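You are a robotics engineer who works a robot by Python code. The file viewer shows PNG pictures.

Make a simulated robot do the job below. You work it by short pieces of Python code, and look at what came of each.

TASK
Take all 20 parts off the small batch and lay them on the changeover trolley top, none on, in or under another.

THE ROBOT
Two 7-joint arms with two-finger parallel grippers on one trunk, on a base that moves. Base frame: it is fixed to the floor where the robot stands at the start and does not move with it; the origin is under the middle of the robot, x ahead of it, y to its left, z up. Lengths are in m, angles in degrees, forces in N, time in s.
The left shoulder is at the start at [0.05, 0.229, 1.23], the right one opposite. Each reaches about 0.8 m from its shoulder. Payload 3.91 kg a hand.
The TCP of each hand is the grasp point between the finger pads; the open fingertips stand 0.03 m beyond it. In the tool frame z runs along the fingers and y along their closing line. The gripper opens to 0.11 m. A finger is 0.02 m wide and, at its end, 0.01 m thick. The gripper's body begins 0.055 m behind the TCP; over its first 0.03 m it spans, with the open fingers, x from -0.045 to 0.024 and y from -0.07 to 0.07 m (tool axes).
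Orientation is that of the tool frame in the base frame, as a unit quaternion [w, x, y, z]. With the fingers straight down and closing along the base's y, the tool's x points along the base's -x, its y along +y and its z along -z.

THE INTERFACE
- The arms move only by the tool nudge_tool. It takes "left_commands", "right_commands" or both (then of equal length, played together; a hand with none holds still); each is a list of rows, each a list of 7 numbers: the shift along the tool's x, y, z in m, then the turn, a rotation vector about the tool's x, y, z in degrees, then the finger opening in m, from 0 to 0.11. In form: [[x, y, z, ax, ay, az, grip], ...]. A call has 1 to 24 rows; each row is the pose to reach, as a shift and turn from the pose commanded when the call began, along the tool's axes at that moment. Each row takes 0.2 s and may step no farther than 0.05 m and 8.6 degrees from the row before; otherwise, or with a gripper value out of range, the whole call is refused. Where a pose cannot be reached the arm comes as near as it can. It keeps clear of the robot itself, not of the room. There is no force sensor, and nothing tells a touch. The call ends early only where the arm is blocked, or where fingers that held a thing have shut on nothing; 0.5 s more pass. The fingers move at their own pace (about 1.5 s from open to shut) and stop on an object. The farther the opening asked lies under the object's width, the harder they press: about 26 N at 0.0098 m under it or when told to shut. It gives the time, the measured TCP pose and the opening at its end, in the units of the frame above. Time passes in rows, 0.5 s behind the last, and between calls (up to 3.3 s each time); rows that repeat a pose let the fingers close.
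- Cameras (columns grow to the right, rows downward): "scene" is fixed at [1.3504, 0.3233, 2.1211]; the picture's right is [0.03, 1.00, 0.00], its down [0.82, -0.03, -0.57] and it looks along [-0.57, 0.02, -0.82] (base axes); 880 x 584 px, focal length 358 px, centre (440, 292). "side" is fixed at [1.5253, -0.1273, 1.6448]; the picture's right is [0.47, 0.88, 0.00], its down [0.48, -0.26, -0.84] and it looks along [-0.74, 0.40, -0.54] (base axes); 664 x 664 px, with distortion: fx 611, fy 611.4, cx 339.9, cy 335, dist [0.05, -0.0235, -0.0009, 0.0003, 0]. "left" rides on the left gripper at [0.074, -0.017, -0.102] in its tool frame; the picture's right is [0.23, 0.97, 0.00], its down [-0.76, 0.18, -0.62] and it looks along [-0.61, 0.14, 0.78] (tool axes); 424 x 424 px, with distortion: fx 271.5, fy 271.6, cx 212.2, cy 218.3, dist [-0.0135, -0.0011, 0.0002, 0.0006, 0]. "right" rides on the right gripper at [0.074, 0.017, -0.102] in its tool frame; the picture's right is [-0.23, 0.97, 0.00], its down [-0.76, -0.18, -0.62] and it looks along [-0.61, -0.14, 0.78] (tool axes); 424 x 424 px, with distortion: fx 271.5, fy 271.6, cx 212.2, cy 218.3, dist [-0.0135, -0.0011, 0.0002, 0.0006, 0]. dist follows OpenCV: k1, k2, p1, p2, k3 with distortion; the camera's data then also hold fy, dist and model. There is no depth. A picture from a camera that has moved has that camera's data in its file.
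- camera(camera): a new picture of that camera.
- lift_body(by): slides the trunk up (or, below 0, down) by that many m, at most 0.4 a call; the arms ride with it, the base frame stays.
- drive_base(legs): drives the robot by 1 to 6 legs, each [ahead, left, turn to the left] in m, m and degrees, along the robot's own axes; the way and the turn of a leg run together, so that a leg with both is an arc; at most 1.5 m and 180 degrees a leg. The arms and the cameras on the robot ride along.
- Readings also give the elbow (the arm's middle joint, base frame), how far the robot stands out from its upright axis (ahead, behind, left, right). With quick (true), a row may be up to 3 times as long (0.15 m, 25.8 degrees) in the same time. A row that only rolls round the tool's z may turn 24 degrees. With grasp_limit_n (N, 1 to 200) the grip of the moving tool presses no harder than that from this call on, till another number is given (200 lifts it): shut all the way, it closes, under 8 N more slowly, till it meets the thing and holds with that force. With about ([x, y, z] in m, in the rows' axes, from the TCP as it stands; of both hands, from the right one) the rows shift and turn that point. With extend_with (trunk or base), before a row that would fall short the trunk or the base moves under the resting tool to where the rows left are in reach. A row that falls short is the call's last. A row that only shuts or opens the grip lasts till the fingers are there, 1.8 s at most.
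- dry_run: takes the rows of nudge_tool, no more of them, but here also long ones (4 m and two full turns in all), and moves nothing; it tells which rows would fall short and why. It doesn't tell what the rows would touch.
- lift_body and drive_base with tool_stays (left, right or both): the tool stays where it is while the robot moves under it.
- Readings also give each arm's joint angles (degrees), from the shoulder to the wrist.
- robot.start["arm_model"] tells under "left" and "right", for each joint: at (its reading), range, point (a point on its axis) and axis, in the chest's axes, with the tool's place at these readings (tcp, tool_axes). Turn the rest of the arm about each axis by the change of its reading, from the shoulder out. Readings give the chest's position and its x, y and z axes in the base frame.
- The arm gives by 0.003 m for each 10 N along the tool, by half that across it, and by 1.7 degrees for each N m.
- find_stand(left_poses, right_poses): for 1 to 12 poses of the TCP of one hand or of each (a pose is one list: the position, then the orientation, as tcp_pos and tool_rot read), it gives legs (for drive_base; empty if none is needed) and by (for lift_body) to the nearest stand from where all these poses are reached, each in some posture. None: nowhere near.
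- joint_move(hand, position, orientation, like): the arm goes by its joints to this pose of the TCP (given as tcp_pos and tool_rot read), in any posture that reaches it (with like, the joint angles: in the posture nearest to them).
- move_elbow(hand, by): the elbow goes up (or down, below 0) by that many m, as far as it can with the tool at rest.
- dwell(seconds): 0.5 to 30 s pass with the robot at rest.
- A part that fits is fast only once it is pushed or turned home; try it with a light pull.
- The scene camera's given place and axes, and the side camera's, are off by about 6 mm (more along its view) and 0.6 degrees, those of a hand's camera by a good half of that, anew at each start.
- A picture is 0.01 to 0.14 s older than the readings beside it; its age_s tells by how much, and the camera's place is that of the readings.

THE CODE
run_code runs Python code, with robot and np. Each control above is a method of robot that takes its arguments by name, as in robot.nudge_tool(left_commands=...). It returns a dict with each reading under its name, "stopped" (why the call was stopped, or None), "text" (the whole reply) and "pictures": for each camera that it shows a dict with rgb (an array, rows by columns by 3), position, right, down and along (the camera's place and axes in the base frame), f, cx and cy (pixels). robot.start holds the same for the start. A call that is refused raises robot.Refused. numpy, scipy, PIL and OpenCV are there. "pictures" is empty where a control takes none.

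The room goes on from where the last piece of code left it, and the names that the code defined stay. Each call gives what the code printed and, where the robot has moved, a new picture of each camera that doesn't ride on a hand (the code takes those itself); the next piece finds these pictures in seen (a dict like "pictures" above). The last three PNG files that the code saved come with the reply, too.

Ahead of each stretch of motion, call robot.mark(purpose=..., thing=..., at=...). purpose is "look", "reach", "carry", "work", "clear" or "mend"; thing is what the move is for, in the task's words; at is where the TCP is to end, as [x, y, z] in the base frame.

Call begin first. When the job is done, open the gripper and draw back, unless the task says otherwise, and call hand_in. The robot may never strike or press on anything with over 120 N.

Request:
begin()

```text
The code runs in /workdir/runs/start0.
time: 0.0
left_tcp_pos: [0.2674, 0.3191, 1.1737]
left_tool_rot: [0.001, 0.0, 1.0, 0.0]
left_finger_gap: 0.11
left_joint angles: [9.4, 104.4, 16.8, 135.0, -61.1, 97.6, -132.1]
left_elbow: [0.055, 0.5275, 1.3149]
right_tcp_pos: [0.4163, -0.0007, 1.1477]
right_tool_rot: [0.0, 0.0, 1.0, 0.0]
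right_finger_gap: 0.1099
right_joint angles: [96.2, 14.0, -77.9, 93.9, -82.9, 103.0, -98.6]
right_elbow: [0.3529, -0.2824, 1.2684]
trunk travel left (down, up): [-0.45, 0.053]
robot x, y, heading: [-0.0018, -0.0011, 0.0]
stands out: [0.461, 0.295, 0.598, 0.344]
chest position: [-0.0006, 0.0002, 1.2299]
chest axes: [[1.0, 0.0, 0.0], [0.0, 1.0, 0.0], [0.0, 0.0, 1.0]]
at 0 s; pictures: scene, side
```

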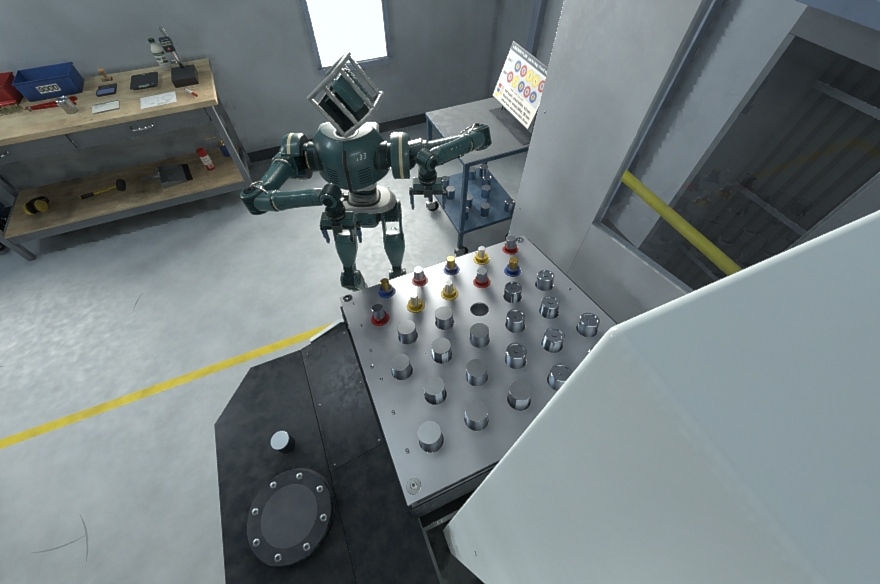

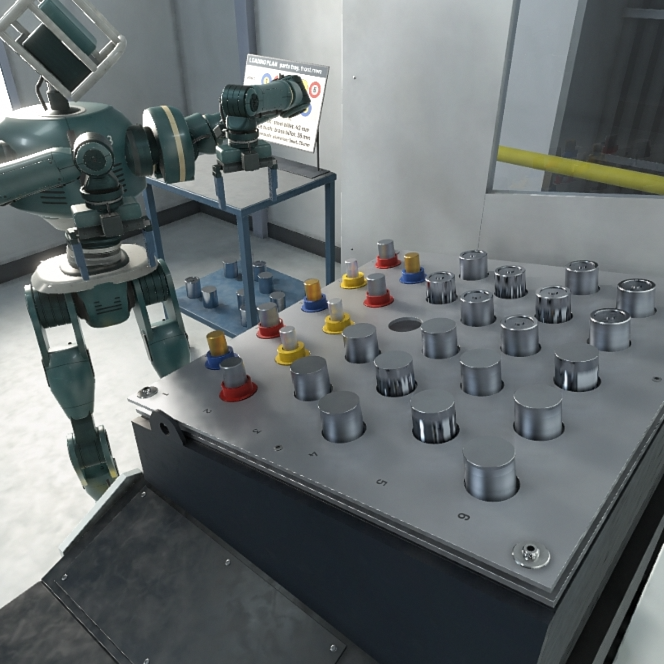

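```python
from PIL import Image
import cv2, json
print(robot.start.keys())
print(robot.start['text'])
print(robot.start['arm_model'])
P=robot.start['pictures']
for k,v in P.items():
    print(k,{a:b for a,b in v.items() if a!='rgb'})
def crop(img,box,s,name):
    im=Image.fromarray(img).crop(box)
    im=im.resize((int(im.width*s),int(im.height*s)),Image.LANCZOS); im.save(name)
crop(P['scene']['rgb'],(330,210,640,400),4,'a.png')
crop(P['side']['rgb'],(170,210,480,430),4,'b.png')
crop(P['scene']['rgb'],(400,20,600,270),4.5,'c.png')
```

```text
dict_keys(['stopped', 'text', 'time', 'left_tcp_pos', 'left_tool_rot', 'left_finger_gap', 'left_joint angles', 'left_elbow', 'right_tcp_pos', 'right_tool_rot', 'right_finger_gap', 'right_joint angles', 'right_elbow', 'trunk travel left (down, up)', 'robot x, y, heading', 'stands out', 'chest position', 'chest axes', 'pictures', 'arm_model'])
time: 0.0
left_tcp_pos: [0.2674, 0.3191, 1.1737]
left_tool_rot: [0.001, 0.0, 1.0, 0.0]
left_finger_gap: 0.11
left_joint angles: [9.4, 104.4, 16.8, 135.0, -61.1, 97.6, -132.1]
left_elbow: [0.055, 0.5275, 1.3149]
right_tcp_pos: [0.4163, -0.0007, 1.1477]
right_tool_rot: [0.0, 0.0, 1.0, 0.0]
right_finger_gap: 0.1099
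right_joint angles: [96.2, 14.0, -77.9, 93.9, -82.9, 103.0, -98.6]
right_elbow: [0.3529, -0.2824, 1.2684]
trunk travel left (down, up): [-0.45, 0.053]
robot x, y, heading: [-0.0018, -0.0011, 0.0]
stands out: [0.461, 0.295, 0.598, 0.344]
chest position: [-0.0006, 0.0002, 1.2299]
chest axes: [[1.0, 0.0, 0.0], [0.0, 1.0, 0.0], [0.0, 0.0, 1.0]]
{'left': {'at': [9.4, 104.44, 16.8, 134.99, -61.06, 97.58, -132.1], 'range': [[-66.0, 170.0], [-23.0, 147.0], [-147.0, 147.0], [2.0, 144.0], [-164.0, 164.0], [-115.0, 115.0], [-172.0, 172.0]], 'point': [[0.05, 0.1646, 0.0], [0.05, 0.229, 0.0], [0.0462, 0.3191, 0.0229], [0.0553, 0.5278, 0.0849], [0.1313, 0.4698, 0.1072], [0.2668, 0.3197, 0.1341], [0.2668, 0.3198, 0.0791]], 'axis': [[0.0, -1.0, 0.0], [0.9866, 0.0, 0.1634], [0.0408, -0.9684, -0.246], [0.4366, 0.2387, -0.8674], [-0.6644, 0.7356, -0.1319], [0.7421, 0.6703, 0.0002], [-0.0001, -0.0001, 1.0]], 'slides': [False, False, False, False, False, False, False], 'tcp': [0.2668, 0.3198, -0.0559], 'tool_axes': [[-1.0, 0.0002, -0.0001], [0.0002, 1.0, 0.0001], [0.0001, 0.0001, -1.0]]}, 'right': {'at': [96.2, 13.97, -77.92, 93.94, -82.89, 103.05, -98.58], 'range': [[-66.0, 170.0], [-23.0, 147.0], [-147.0, 147.0], [2.0, 144.0], [-164.0, 164.0], [-115.0, 115.0], [-172.0, 172.0]], 'point': [[0.05, -0.1646, 0.0], [0.05, -0.229, 0.0], [0.1397, -0.2514, 0.0097], [0.3533, -0.2848, 0.0372], [0.3868, -0.1959, 0.0612], [0.4164, 0.0006, 0.1073], [0.4164, 0.0006, 0.0523]], 'axis': [[0.0, -1.0, 0.0], [0.108, 0.0, -0.9942], [0.9648, -0.2413, 0.1048], [-0.1558, -0.2031, 0.9667], [0.1452, 0.9633, 0.2258], [-0.9888, 0.1491, 0.0], [0.0, 0.0, -1.0]], 'slides': [False, False, False, False, False, False, False], 'tcp': [0.4164, 0.0006, -0.0827], 'tool_axes': [[-1.0, -0.0001, 0.0], [-0.0001, 1.0, 0.0], [0.0, 0.0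, -1.0]]}}
scene {'position': array([1.3504, 0.3233, 2.1211]), 'right': array([0.0317, 0.9995, 0.    ]), 'down': array([ 0.8223, -0.026 , -0.5685]), 'along': array([-0.5682,  0.018 , -0.8227]), 'f': 357.7, 'cx': 440.0, 'cy': 292.0, 'age_s': 0.093}
right {'position': array([0.342 , 0.0183, 1.2476]), 'right': array([ 2.275e-01,  9.738e-01, -4.000e-04]), 'down': array([ 0.7617, -0.1777,  0.623 ]), 'along': array([ 0.6066, -0.142 , -0.7822]), 'f': 271.5, 'cx': 212.2, 'cy': 218.3, 'fy': 271.6, 'dist': array([-0.0135, -0.0011,  0.0002,  0.0006,  0.    ]), 'model': 'radial', 'age_s': 0.017}
left {'position': array([0.1929, 0.3033, 1.2768]), 'right': array([-2.271e-01,  9.739e-01, -4.000e-04]), 'down': array([0.7614, 0.1778, 0.6235]), 'along': array([ 0.6072,  0.1413, -0.7819]), 'f': 271.5, 'cx': 212.2, 'cy': 218.3, 'fy': 271.6, 'dist': array([-0.0135, -0.0011,  0.0002,  0.0006,  0.    ]), 'model': 'radial', 'age_s': 0.038}
side {'position': array([ 1.5253, -0.1273,  1.6448]), 'right': array([0.4739, 0.8806, 0.    ]), 'down': array([ 0.4791, -0.2578, -0.8391]), 'along': array([-0.7388,  0.3977, -0.544 ]), 'f': 611.0, 'cx': 339.9, 'cy': 335.0, 'fy': 611.4, 'dist': array([ 0.05  , -0.0235, -0.0009,  0.0003,  0.    ]), 'model': 'radial', 'age_s': 0.1}
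at 0 s; pictures: a.png, b.png, c.png
```

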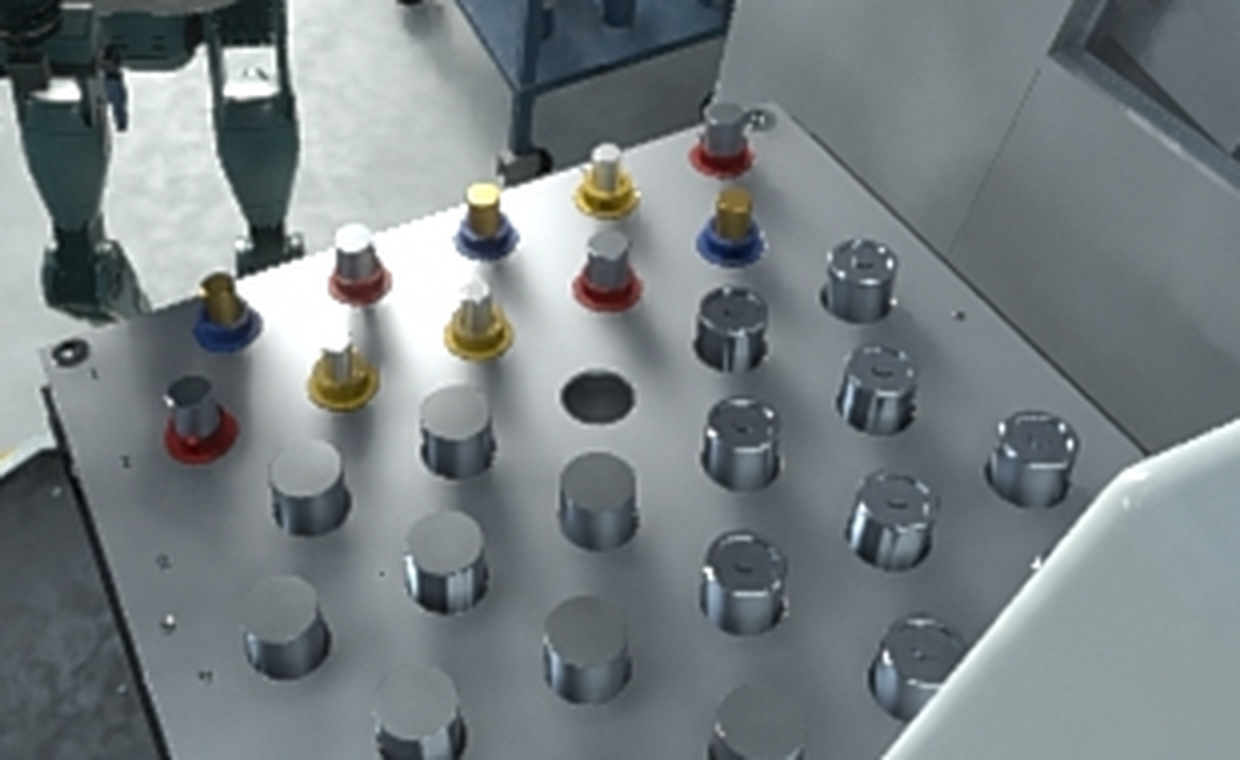

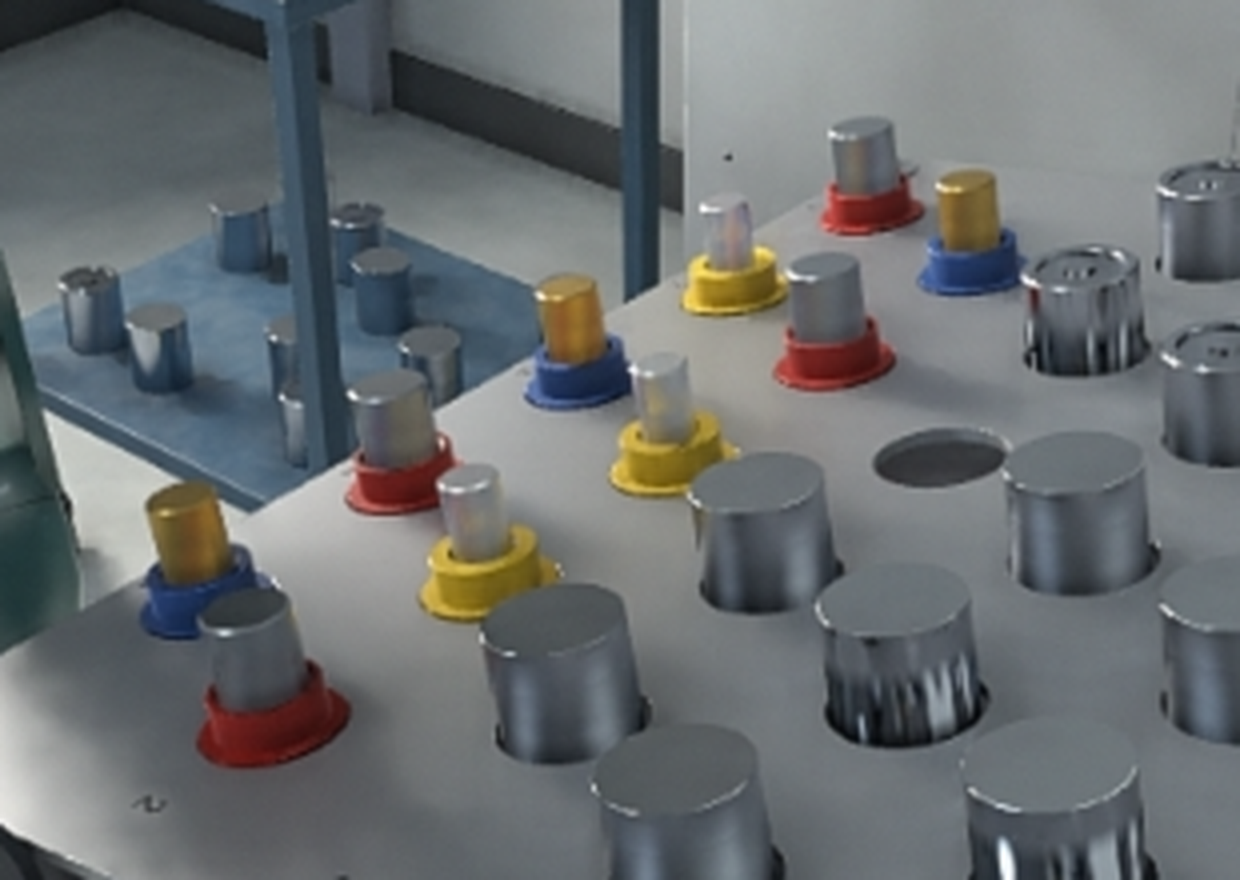

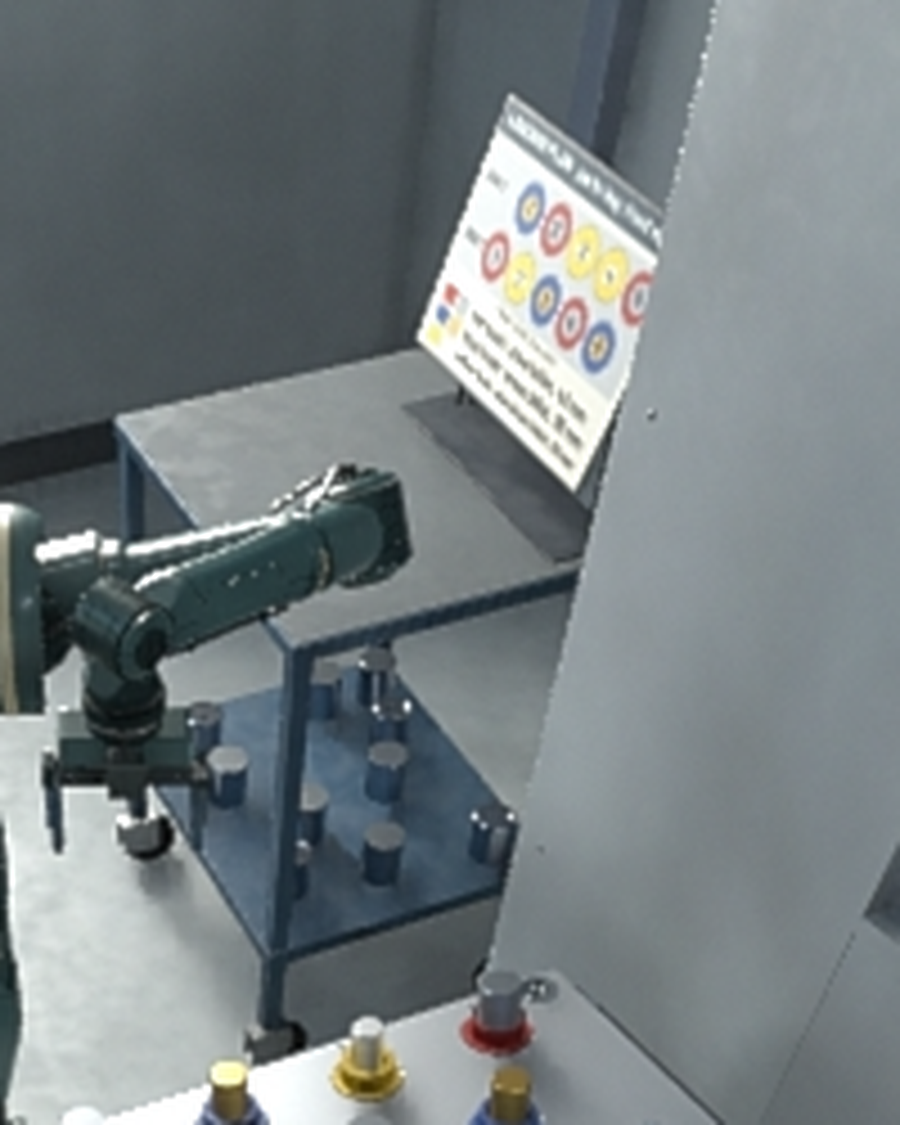

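```python
crop(P['right']['rgb'],(0,0,424,424),2.5,'a.png')
crop(P['left']['rgb'],(0,0,424,424),2.5,'b.png')
crop(P['side']['rgb'],(130,40,360,240),5,'c.png')
```

```text
at 0 s; pictures: a.png, b.png, c.png
```

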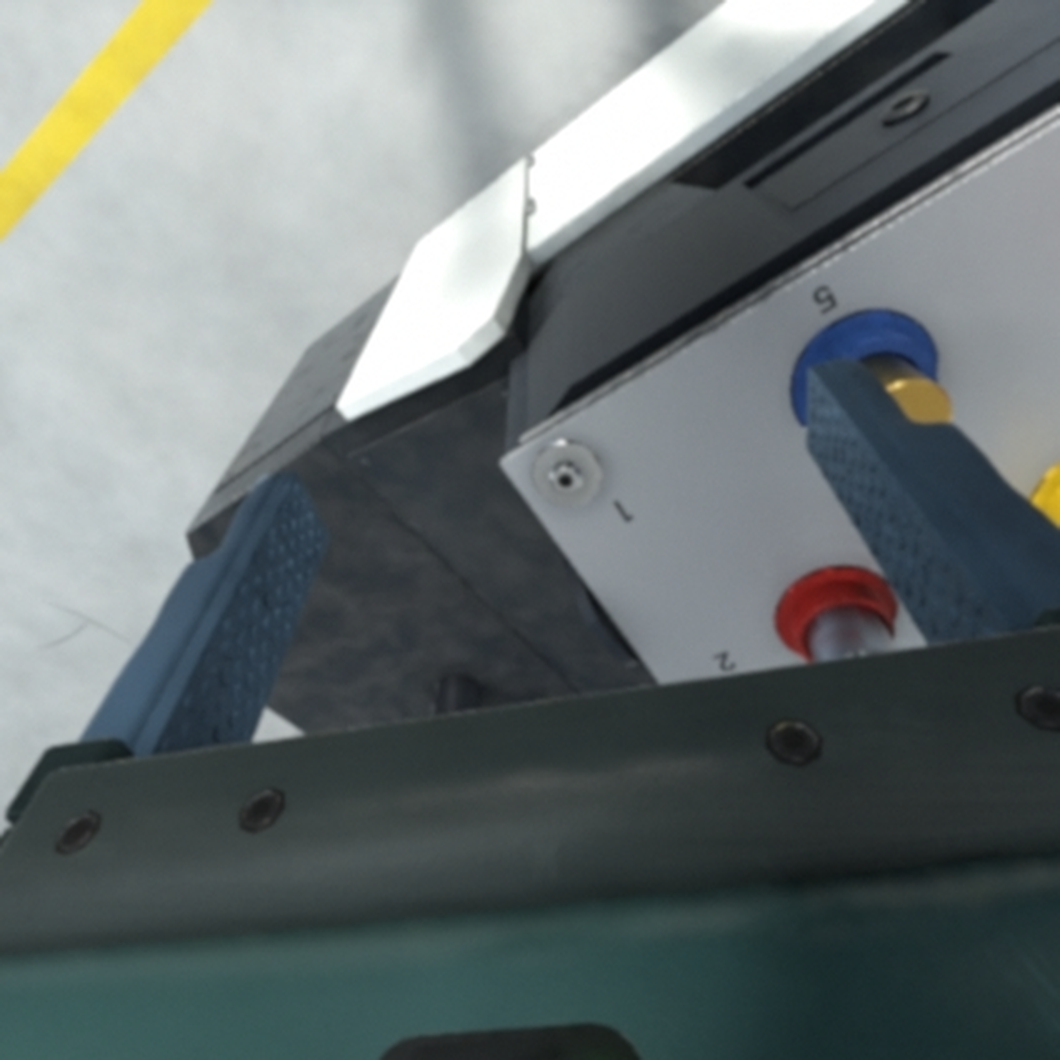

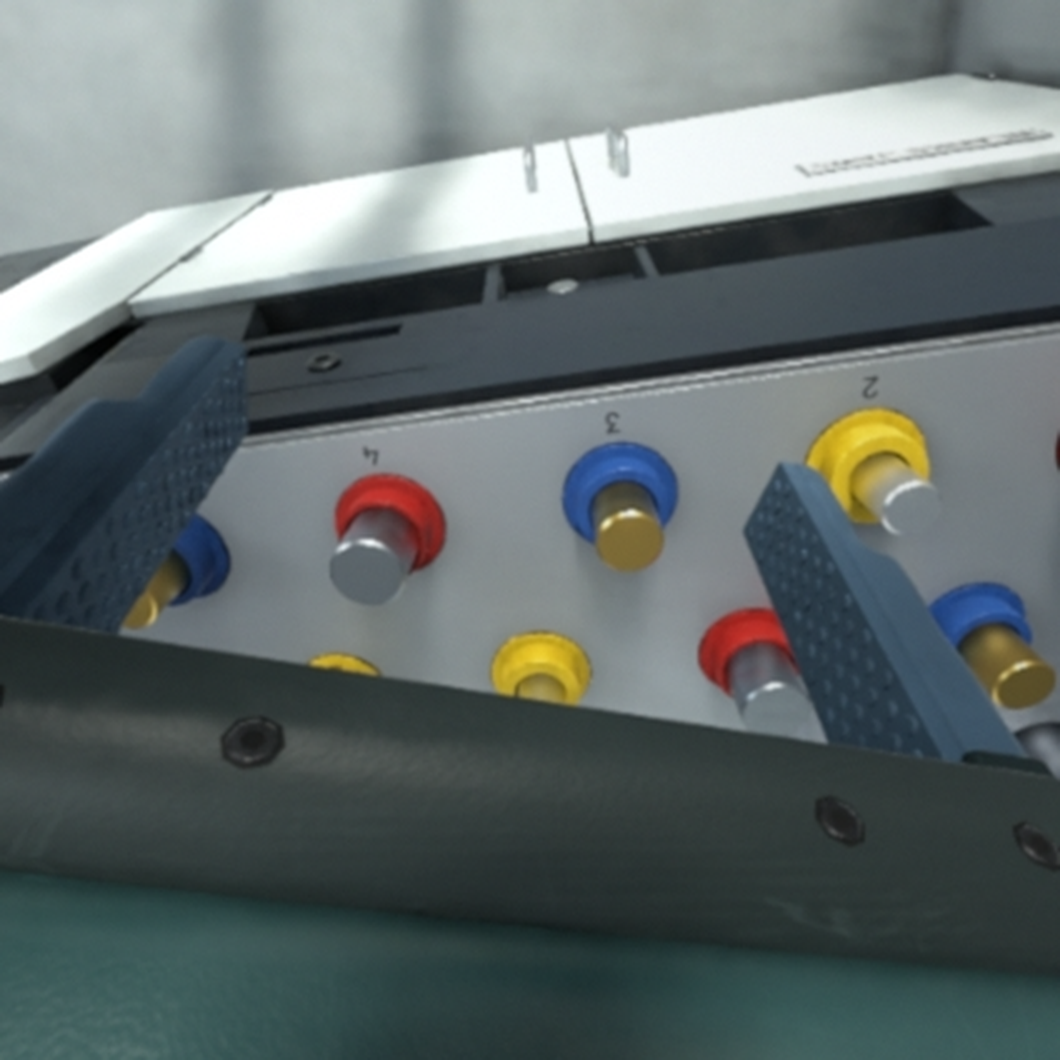

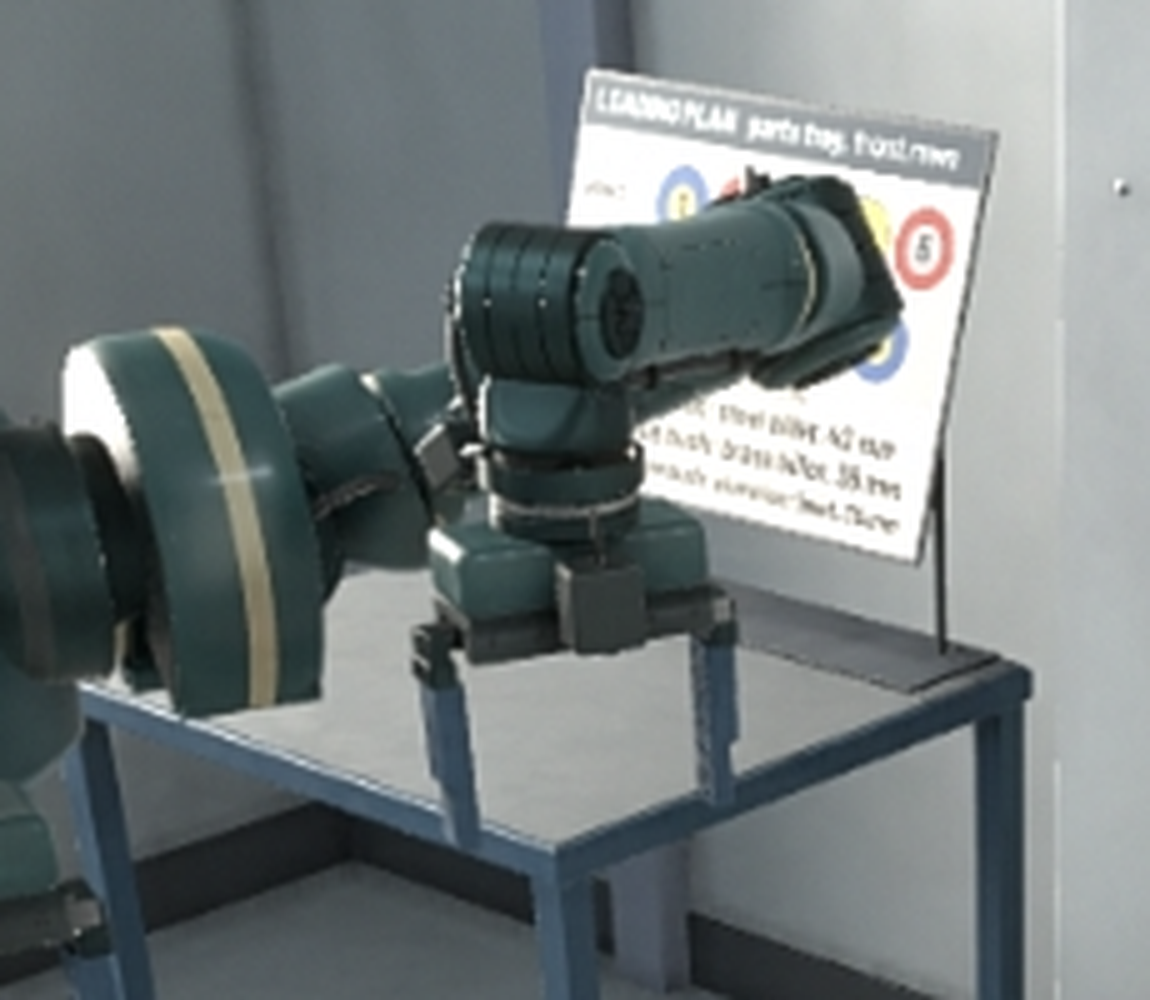

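```python
from scipy.spatial.transform import Rotation as Rot
from scipy.optimize import least_squares
from PIL import ImageDraw
def camK(c):
    K=np.array([[c['f'],0,c['cx']],[0,c.get('fy',c['f']),c['cy']],[0,0,1.]])
    d=np.array(c.get('dist',np.zeros(5)),float)
    return K,d
def camR(c):
    M=np.array([c['right'],c['down'],c['along']],float)
    U,S,V=np.linalg.svd(M); return U@V
def proj(c,X):
    X=np.atleast_2d(np.array(X,float)); K,d=camK(c)
    Y=(X-np.array(c['position']))@camR(c).T
    x=Y[:,0]/Y[:,2]; y=Y[:,1]/Y[:,2]; r2=x*x+y*y
    k=1+d[0]*r2+d[1]*r2*r2+d[4]*r2**3
    xd=x*k+2*d[2]*x*y+d[3]*(r2+2*x*x); yd=y*k+d[2]*(r2+2*y*y)+2*d[3]*x*y
    return np.stack([K[0,0]*xd+K[0,2],K[1,1]*yd+K[1,2]],1)
def ray(c,uv):
    K,d=camK(c)
    p=cv2.undistortPoints(np.array([[uv]],float),K,d)[0,0]
    v=camR(c).T@np.array([p[0],p[1],1]); return v/np.linalg.norm(v)
def onz(c,uv,z):
    v=ray(c,uv); o=np.array(c['position']); return o+v*(z-o[2])/v[2]
def tri(obs):
    A=np.zeros((3,3)); b=np.zeros(3)
    for c,uv in obs:
        v=ray(c,uv); M=np.eye(3)-np.outer(v,v); A+=M; b+=M@np.array(c['position'])
    X=np.linalg.solve(A,b)
    return X,[np.round(proj(c,X)[0]-uv,1) for c,uv in obs]
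np.set_printoptions(precision=4,suppress=True,linewidth=160)
sc,sd,L0,R0=P['scene'],P['side'],P['left'],P['right']
fa=lambda x,y:(330+x/4-.5,210+y/4-.5)
fb=lambda x,y:(170+x/4-.5,210+y/4-.5)
fl=lambda x,y:(x/2.5-.5,y/2.5-.5)
tops={
'1_5':[(sc,fa(217,285)),(sd,fb(182,497)),(R0,fl(918,400))],
'1_4':[(sc,fa(353,239)),(sd,fb(386,387)),(L0,fl(367,571))],
'1_3':[(sc,fa(484,195)),(sd,fb(567,288)),(L0,fl(630,541))],
'1_2':[(sc,fa(607,154)),(sd,fb(724,203)),(L0,fl(912,508))],
'1_1':[(sc,fa(725,115)),(sd,fb(861,128))],
'2_5':[(sc,fa(189,392)),(sd,fb(245,610))],
'2_4':[(sc,fa(336,340)),(sd,fb(468,478))],
'2_3':[(sc,fa(475,291)),(sd,fb(659,364))],
'2_2':[(sc,fa(609,245)),(sd,fb(823,266)),(L0,fl(778,712))],
'2_1':[(sc,fa(735,199)),(sd,fb(966,181)),(L0,fl(1026,685))],
'bolt':[(sc,fa(70,352)),(sd,(146,391)),(R0,fl(566,477))],
}
for k,o in tops.items(): print(k,*tri(o))
fc=lambda x,y:(400+x/4.5-.5,20+y/4.5-.5)
fd=lambda x,y:(130+x/5-.5,40+y/5-.5)
print('near corner',*tri([(sc,fc(293,650)),(sd,fd(556,852))]))
print('back corner',*tri([(sc,fc(117,417)),(sd,fd(75,685))]))
print('card TL',*tri([(sc,fc(511,94)),(sd,fd(588,70))]))
print('card BR',*tri([(sc,fc(575,491)),(sd,fd(918,563))]))
print('foot',*tri([(sc,fc(553,563)),(sd,fd(908,692))]))
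```

```text
1_5 [0.5057 0.1376 0.9875] [array([ 2.3, -0.2]), array([-0.9, -1.4]), array([-9.2,  3.5])]
1_4 [0.4557 0.2667 0.9874] [array([1.1, 0.5]), array([-1.1, -0.5]), array([-1.9, -0.2])]
1_3 [0.401  0.4018 0.9878] [array([1.2, 0.1]), array([-0.6, -0.6]), array([-3.2, -0.7])]
1_2 [0.3468 0.5349 0.9881] [array([ 1.4, -0.3]), array([-0.5, -0.9]), array([-5.4, -1.1])]
1_1 [0.3012 0.6608 0.9909] [array([0.3, 0.3]), array([-0.6, -0.3])]
2_5 [0.6525 0.1183 1.0165] [array([0.9, 0.8]), array([-2.2, -1.2])]
2_4 [0.5984 0.2509 1.0154] [array([0.7, 0.7]), array([-1.8, -1. ])]
2_3 [0.5464 0.3827 1.0164] [array([0.6, 0.7]), array([-1.5, -0.8])]
2_2 [0.4878 0.5203 1.0132] [array([ 1.4, -0.3]), array([-0.2, -1. ]), array([-4.3, -1.6])]
2_1 [0.432  0.6527 1.0125] [array([ 1.3, -0.4]), array([-0.5, -1.2]), array([-5.3, -1.8])]
bolt [ 0.5457 -0.0164  0.9289] [array([1.8, 0.7]), array([-0.6, -1.5]), array([-4.6,  1.3])]
near corner [-0.401   0.5203  0.8592] [array([0.2, 0.2]), array([-0.5, -0.3])]
back corner [-0.9487  0.312   0.8532] [array([1.7, 1.8]), array([-3.5, -2.3])]
card TL [-1.0228  0.8225  1.2421] [array([-0.2, -0.2]), array([0.4, 0.2])]
card BR [-0.5807  0.8892  0.9586] [array([0.2, 0.2]), array([-0.3, -0.2])]
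foot [-0.5762  0.8774  0.8614] [array([-0.1, -0.1]), array([0.1, 0.1])]
at 0 s; pictures: none, as the robot has not moved
```

```python
def gcrop(img,box,s,name,step=10,pts=None):
    im=Image.fromarray(img).crop(box)
    im=im.resize((int(im.width*s),int(im.height*s)),Image.BICUBIC)
    d=ImageDraw.Draw(im)
    if step:
        for x in range((box[0]//step+1)*step,box[2],step):
            X=(x+.5-box[0])*s; d.line([(X,0),(X,8)],fill=(255,0,255)); d.text((X+2,8),str(x),fill=(255,0,255))
        for y in range((box[1]//step+1)*step,box[3],step):
            Y=(y+.5-box[1])*s; d.line([(0,Y),(8,Y)],fill=(255,0,255)); d.text((10,Y-5),str(y),fill=(255,0,255))
    if pts is not None:
        for p in pts:
            X=(p[0]+.5-box[0])*s; Y=(p[1]+.5-box[1])*s
            if np.isfinite(X) and np.isfinite(Y): d.ellipse([X-1,Y-1,X+1,Y+1],fill=(0,255,0))
    if name: im.save(name)
    return im
gcrop(sd['rgb'],(195,295,325,410),9,'a.png')
gcrop(sc['rgb'],(230,40,540,340),3.5,'b.png',20)
gcrop(sd['rgb'],(0,220,300,560),3.2,'c.png',20)
```

```text
at 0 s; pictures: a.png, b.png, c.png
```

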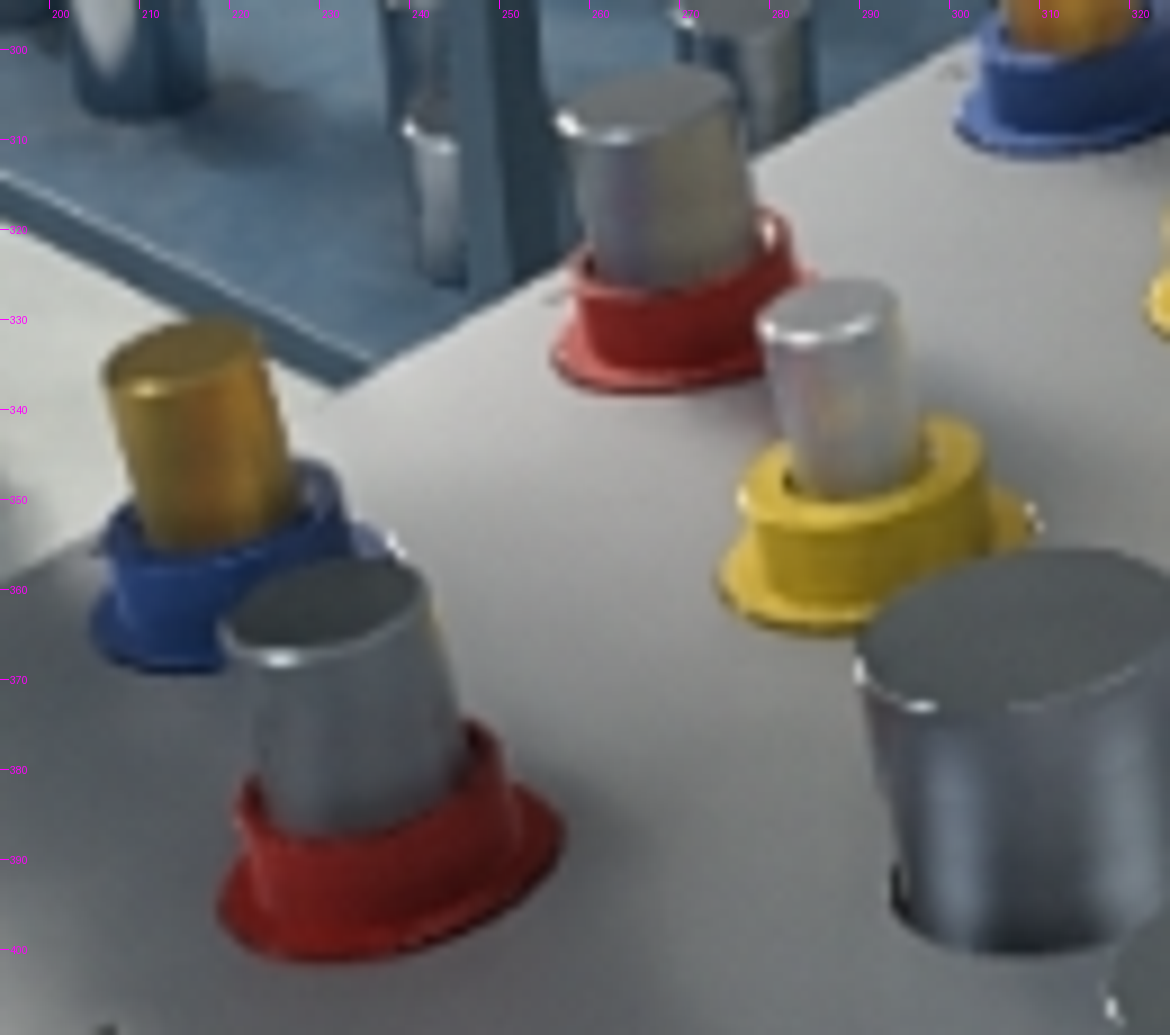

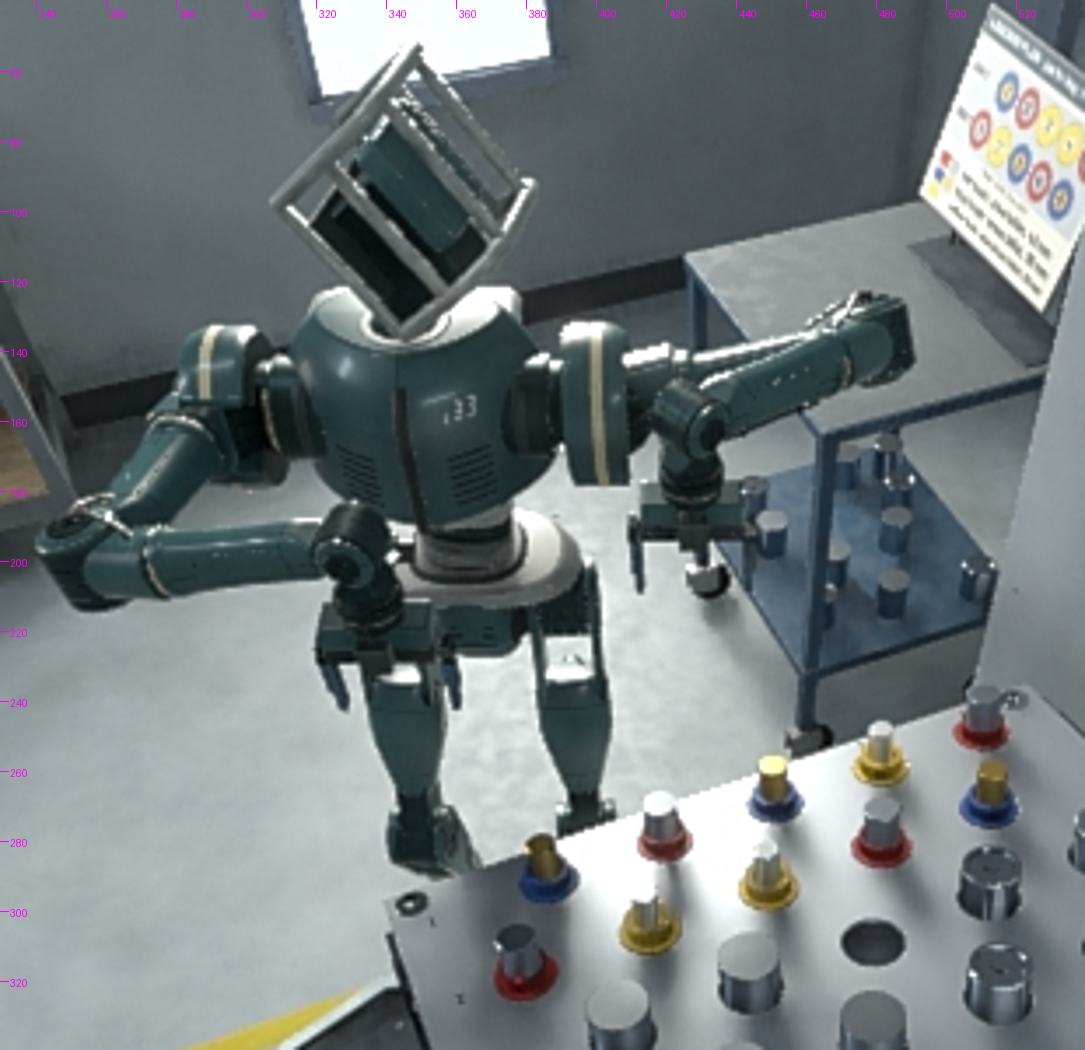

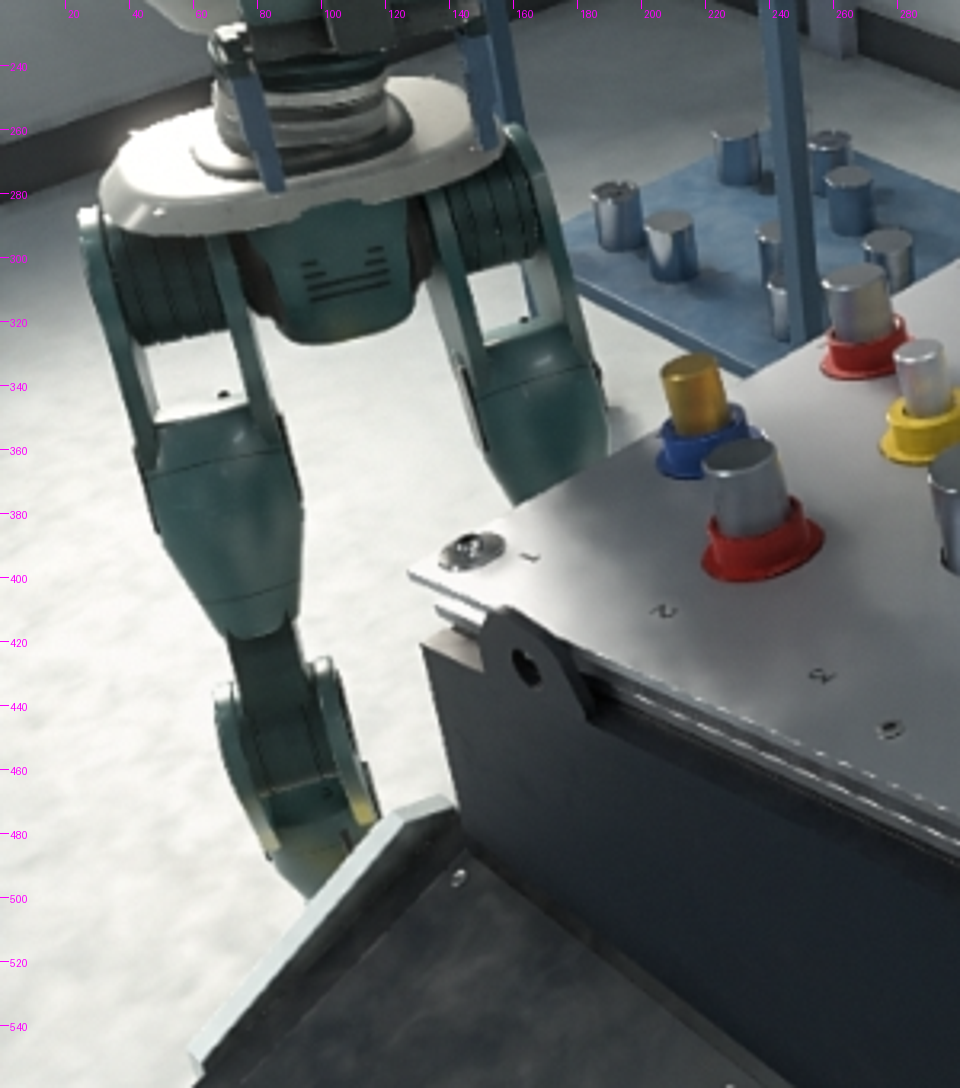

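```python
gcrop(L0['rgb'],(120,150,290,290),7,'a.png')
gcrop(L0['rgb'],(270,140,424,300),7,'b.png')
gcrop(R0['rgb'],(190,100,400,280),5.5,'c.png')
```

```text
at 0 s; pictures: a.png, b.png, c.png
```

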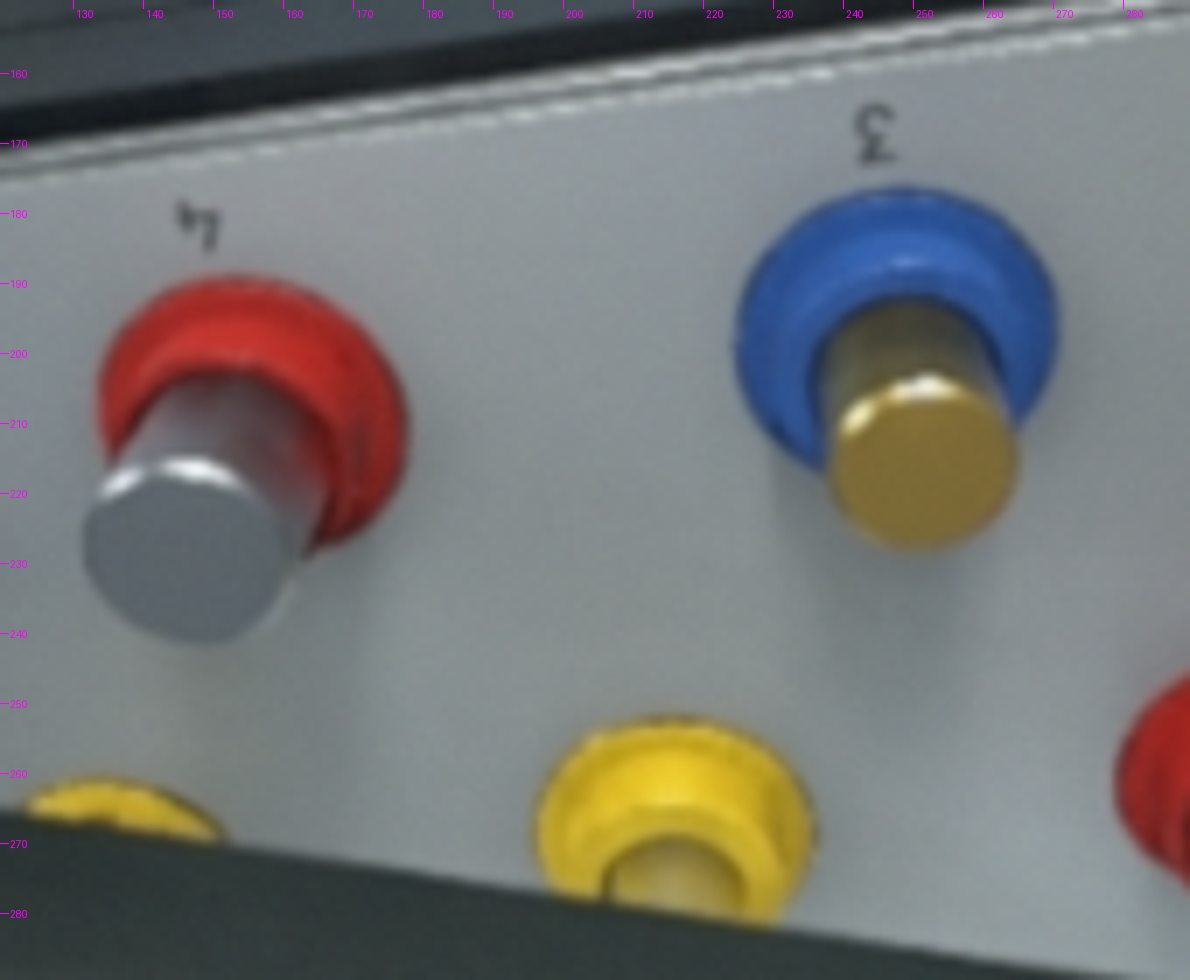

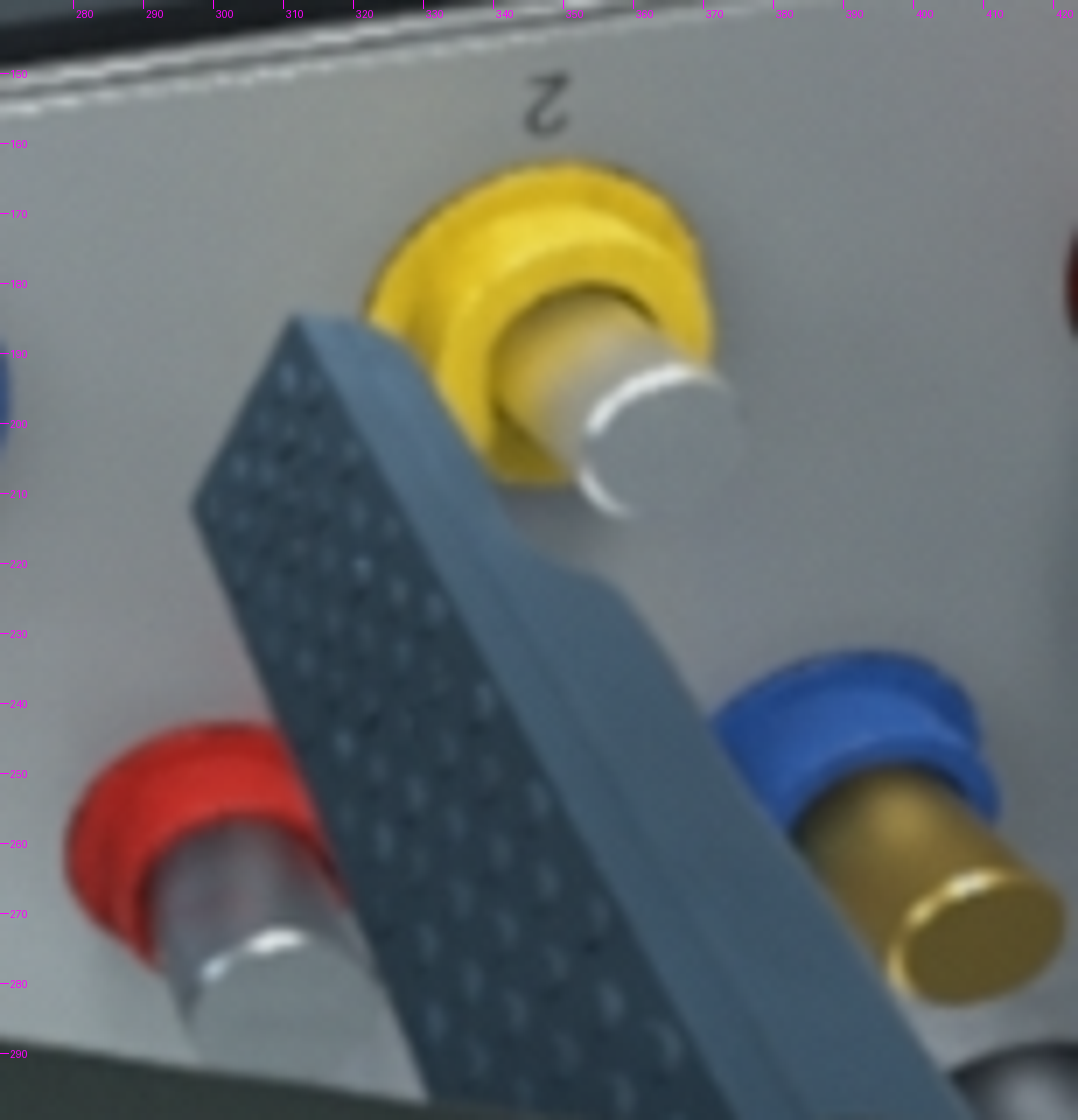

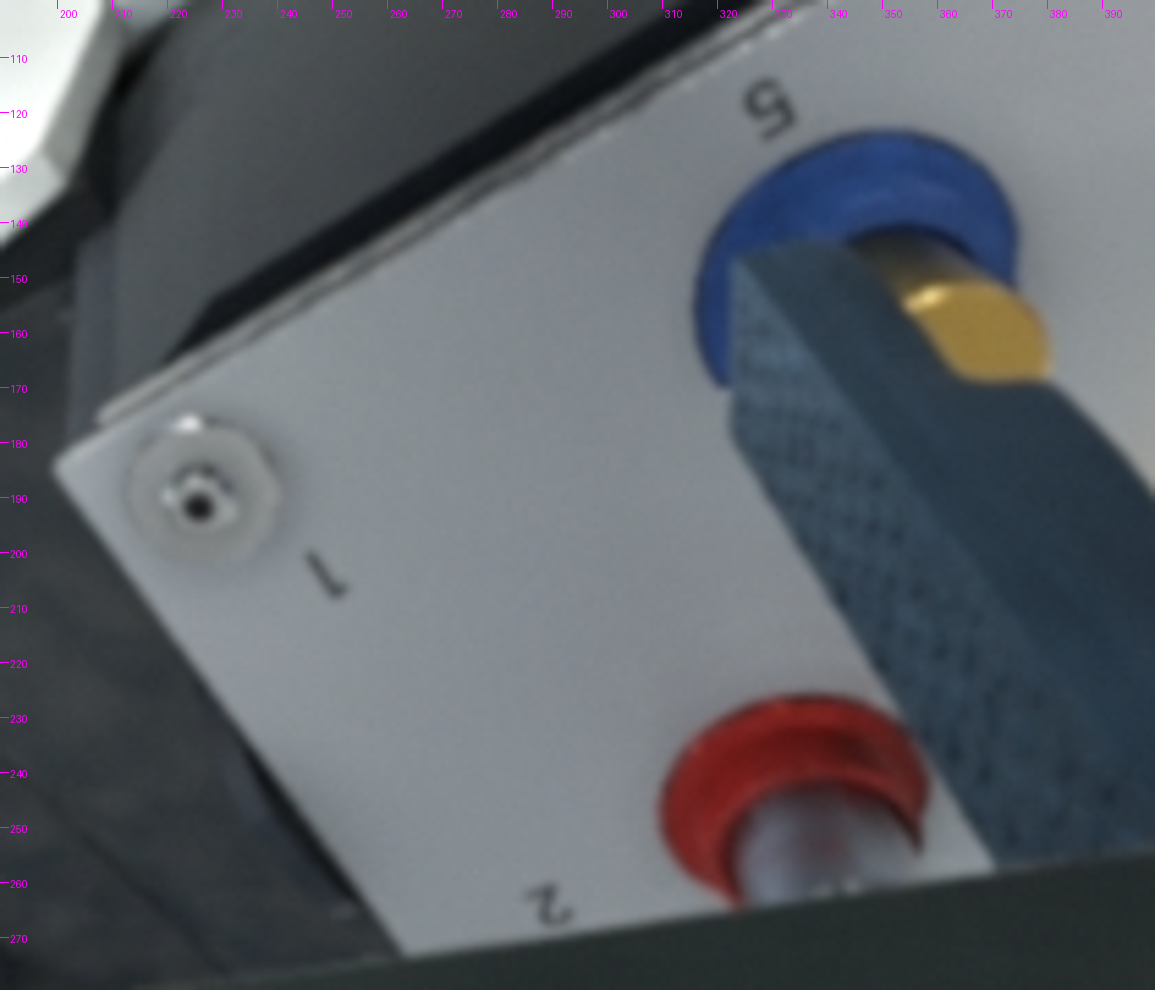

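```python
def q2R(q): return Rot.from_quat([q[1],q[2],q[3],q[0]]).as_matrix()
def R2q(R):
    q=Rot.from_matrix(R).as_quat(); return [float(q[3]),float(q[0]),float(q[1]),float(q[2])]
S0=robot.start
def tips(st,h,gap=None):
    p=np.array(st[h+'_tcp_pos']); R=q2R(st[h+'_tool_rot']); g=(gap or st[h+'_finger_gap'])/2
    return np.array([p+R@np.array([x,s*y,.03]) for s in(-1,1) for y in (g,g+.01) for x in(.01,-.01)])
def hcat(ims,name):
    W=sum(i.width for i in ims); H=max(i.height for i in ims)
    o=Image.new('RGB',(W,H)); x=0
    for i in ims: o.paste(i,(x,0)); x+=i.width
    if name:o.save(name)
    return o
def vcat(ims,name):
    W=max(i.width for i in ims); H=sum(i.height for i in ims)
    o=Image.new('RGB',(W,H)); y=0
    for i in ims: o.paste(i,(0,y)); y+=i.height
    if name:o.save(name)
    return o
for c,h in((L0,'left'),(R0,'right'),(sd,'left'),(sd,'right'),(sc,'left'),(sc,'right')): print(h,np.round(proj(c,tips(S0,h)),1).tolist())
vcat([hcat([gcrop(L0['rgb'],(60,115,130,185),8,None,10,proj(L0,tips(S0,'left'))),gcrop(L0['rgb'],(280,165,350,235),8,None,10,proj(L0,tips(S0,'left')))],None),
hcat([gcrop(R0['rgb'],(80,170,150,240),8,None,10,proj(R0,tips(S0,'right'))),gcrop(R0['rgb'],(300,120,370,190),8,None,10,proj(R0,tips(S0,'right')))],None)],'a.png')
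vcat([gcrop(sd['rgb'],(200,160,295,215),11,None,10,proj(sd,tips(S0,'left'))),gcrop(sd['rgb'],(65,230,160,285),11,None,10,proj(sd,tips(S0,'right')))],'b.png')
vcat([gcrop(sc['rgb'],(400,180,460,215),16,None,10,proj(sc,tips(S0,'left'))),gcrop(sc['rgb'],(315,215,375,250),16,None,10,proj(sc,tips(S0,'right')))],'c.png')
```

```text
left [[108.6, 138.2], [108.7, 172.1], [88.4, 133.9], [90.1, 168.5], [308.3, 180.7], [293.9, 208.5], [324.4, 184.2], [309.0, 211.4]]
right [[109.5, 184.6], [124.6, 212.4], [93.3, 188.1], [109.4, 215.4], [311.5, 141.7], [311.8, 175.9], [332.1, 137.3], [330.7, 172.2]]
left [[224.8, 205.5], [227.8, 208.5], [220.4, 206.3], [223.5, 209.3], [270.6, 197.3], [274.0, 200.0], [274.6, 196.6], [278.1, 199.3]]
right [[87.9, 274.3], [89.9, 278.8], [82.2, 275.5], [84.1, 280.0], [148.0, 262.1], [150.6, 266.2], [153.2, 261.0], [155.9, 265.1]]
left [[416.4, 206.2], [416.4, 209.7], [413.9, 206.3], [413.9, 209.7], [444.1, 205.6], [444.2, 209.1], [446.6, 205.6], [446.8, 209.0]]
right [[332.1, 240.3], [331.4, 244.2], [329.5, 240.3], [328.7, 244.3], [361.2, 239.6], [360.7, 243.5], [363.9, 239.5], [363.4, 243.4]]
at 0 s; pictures: a.png, b.png, c.png
```

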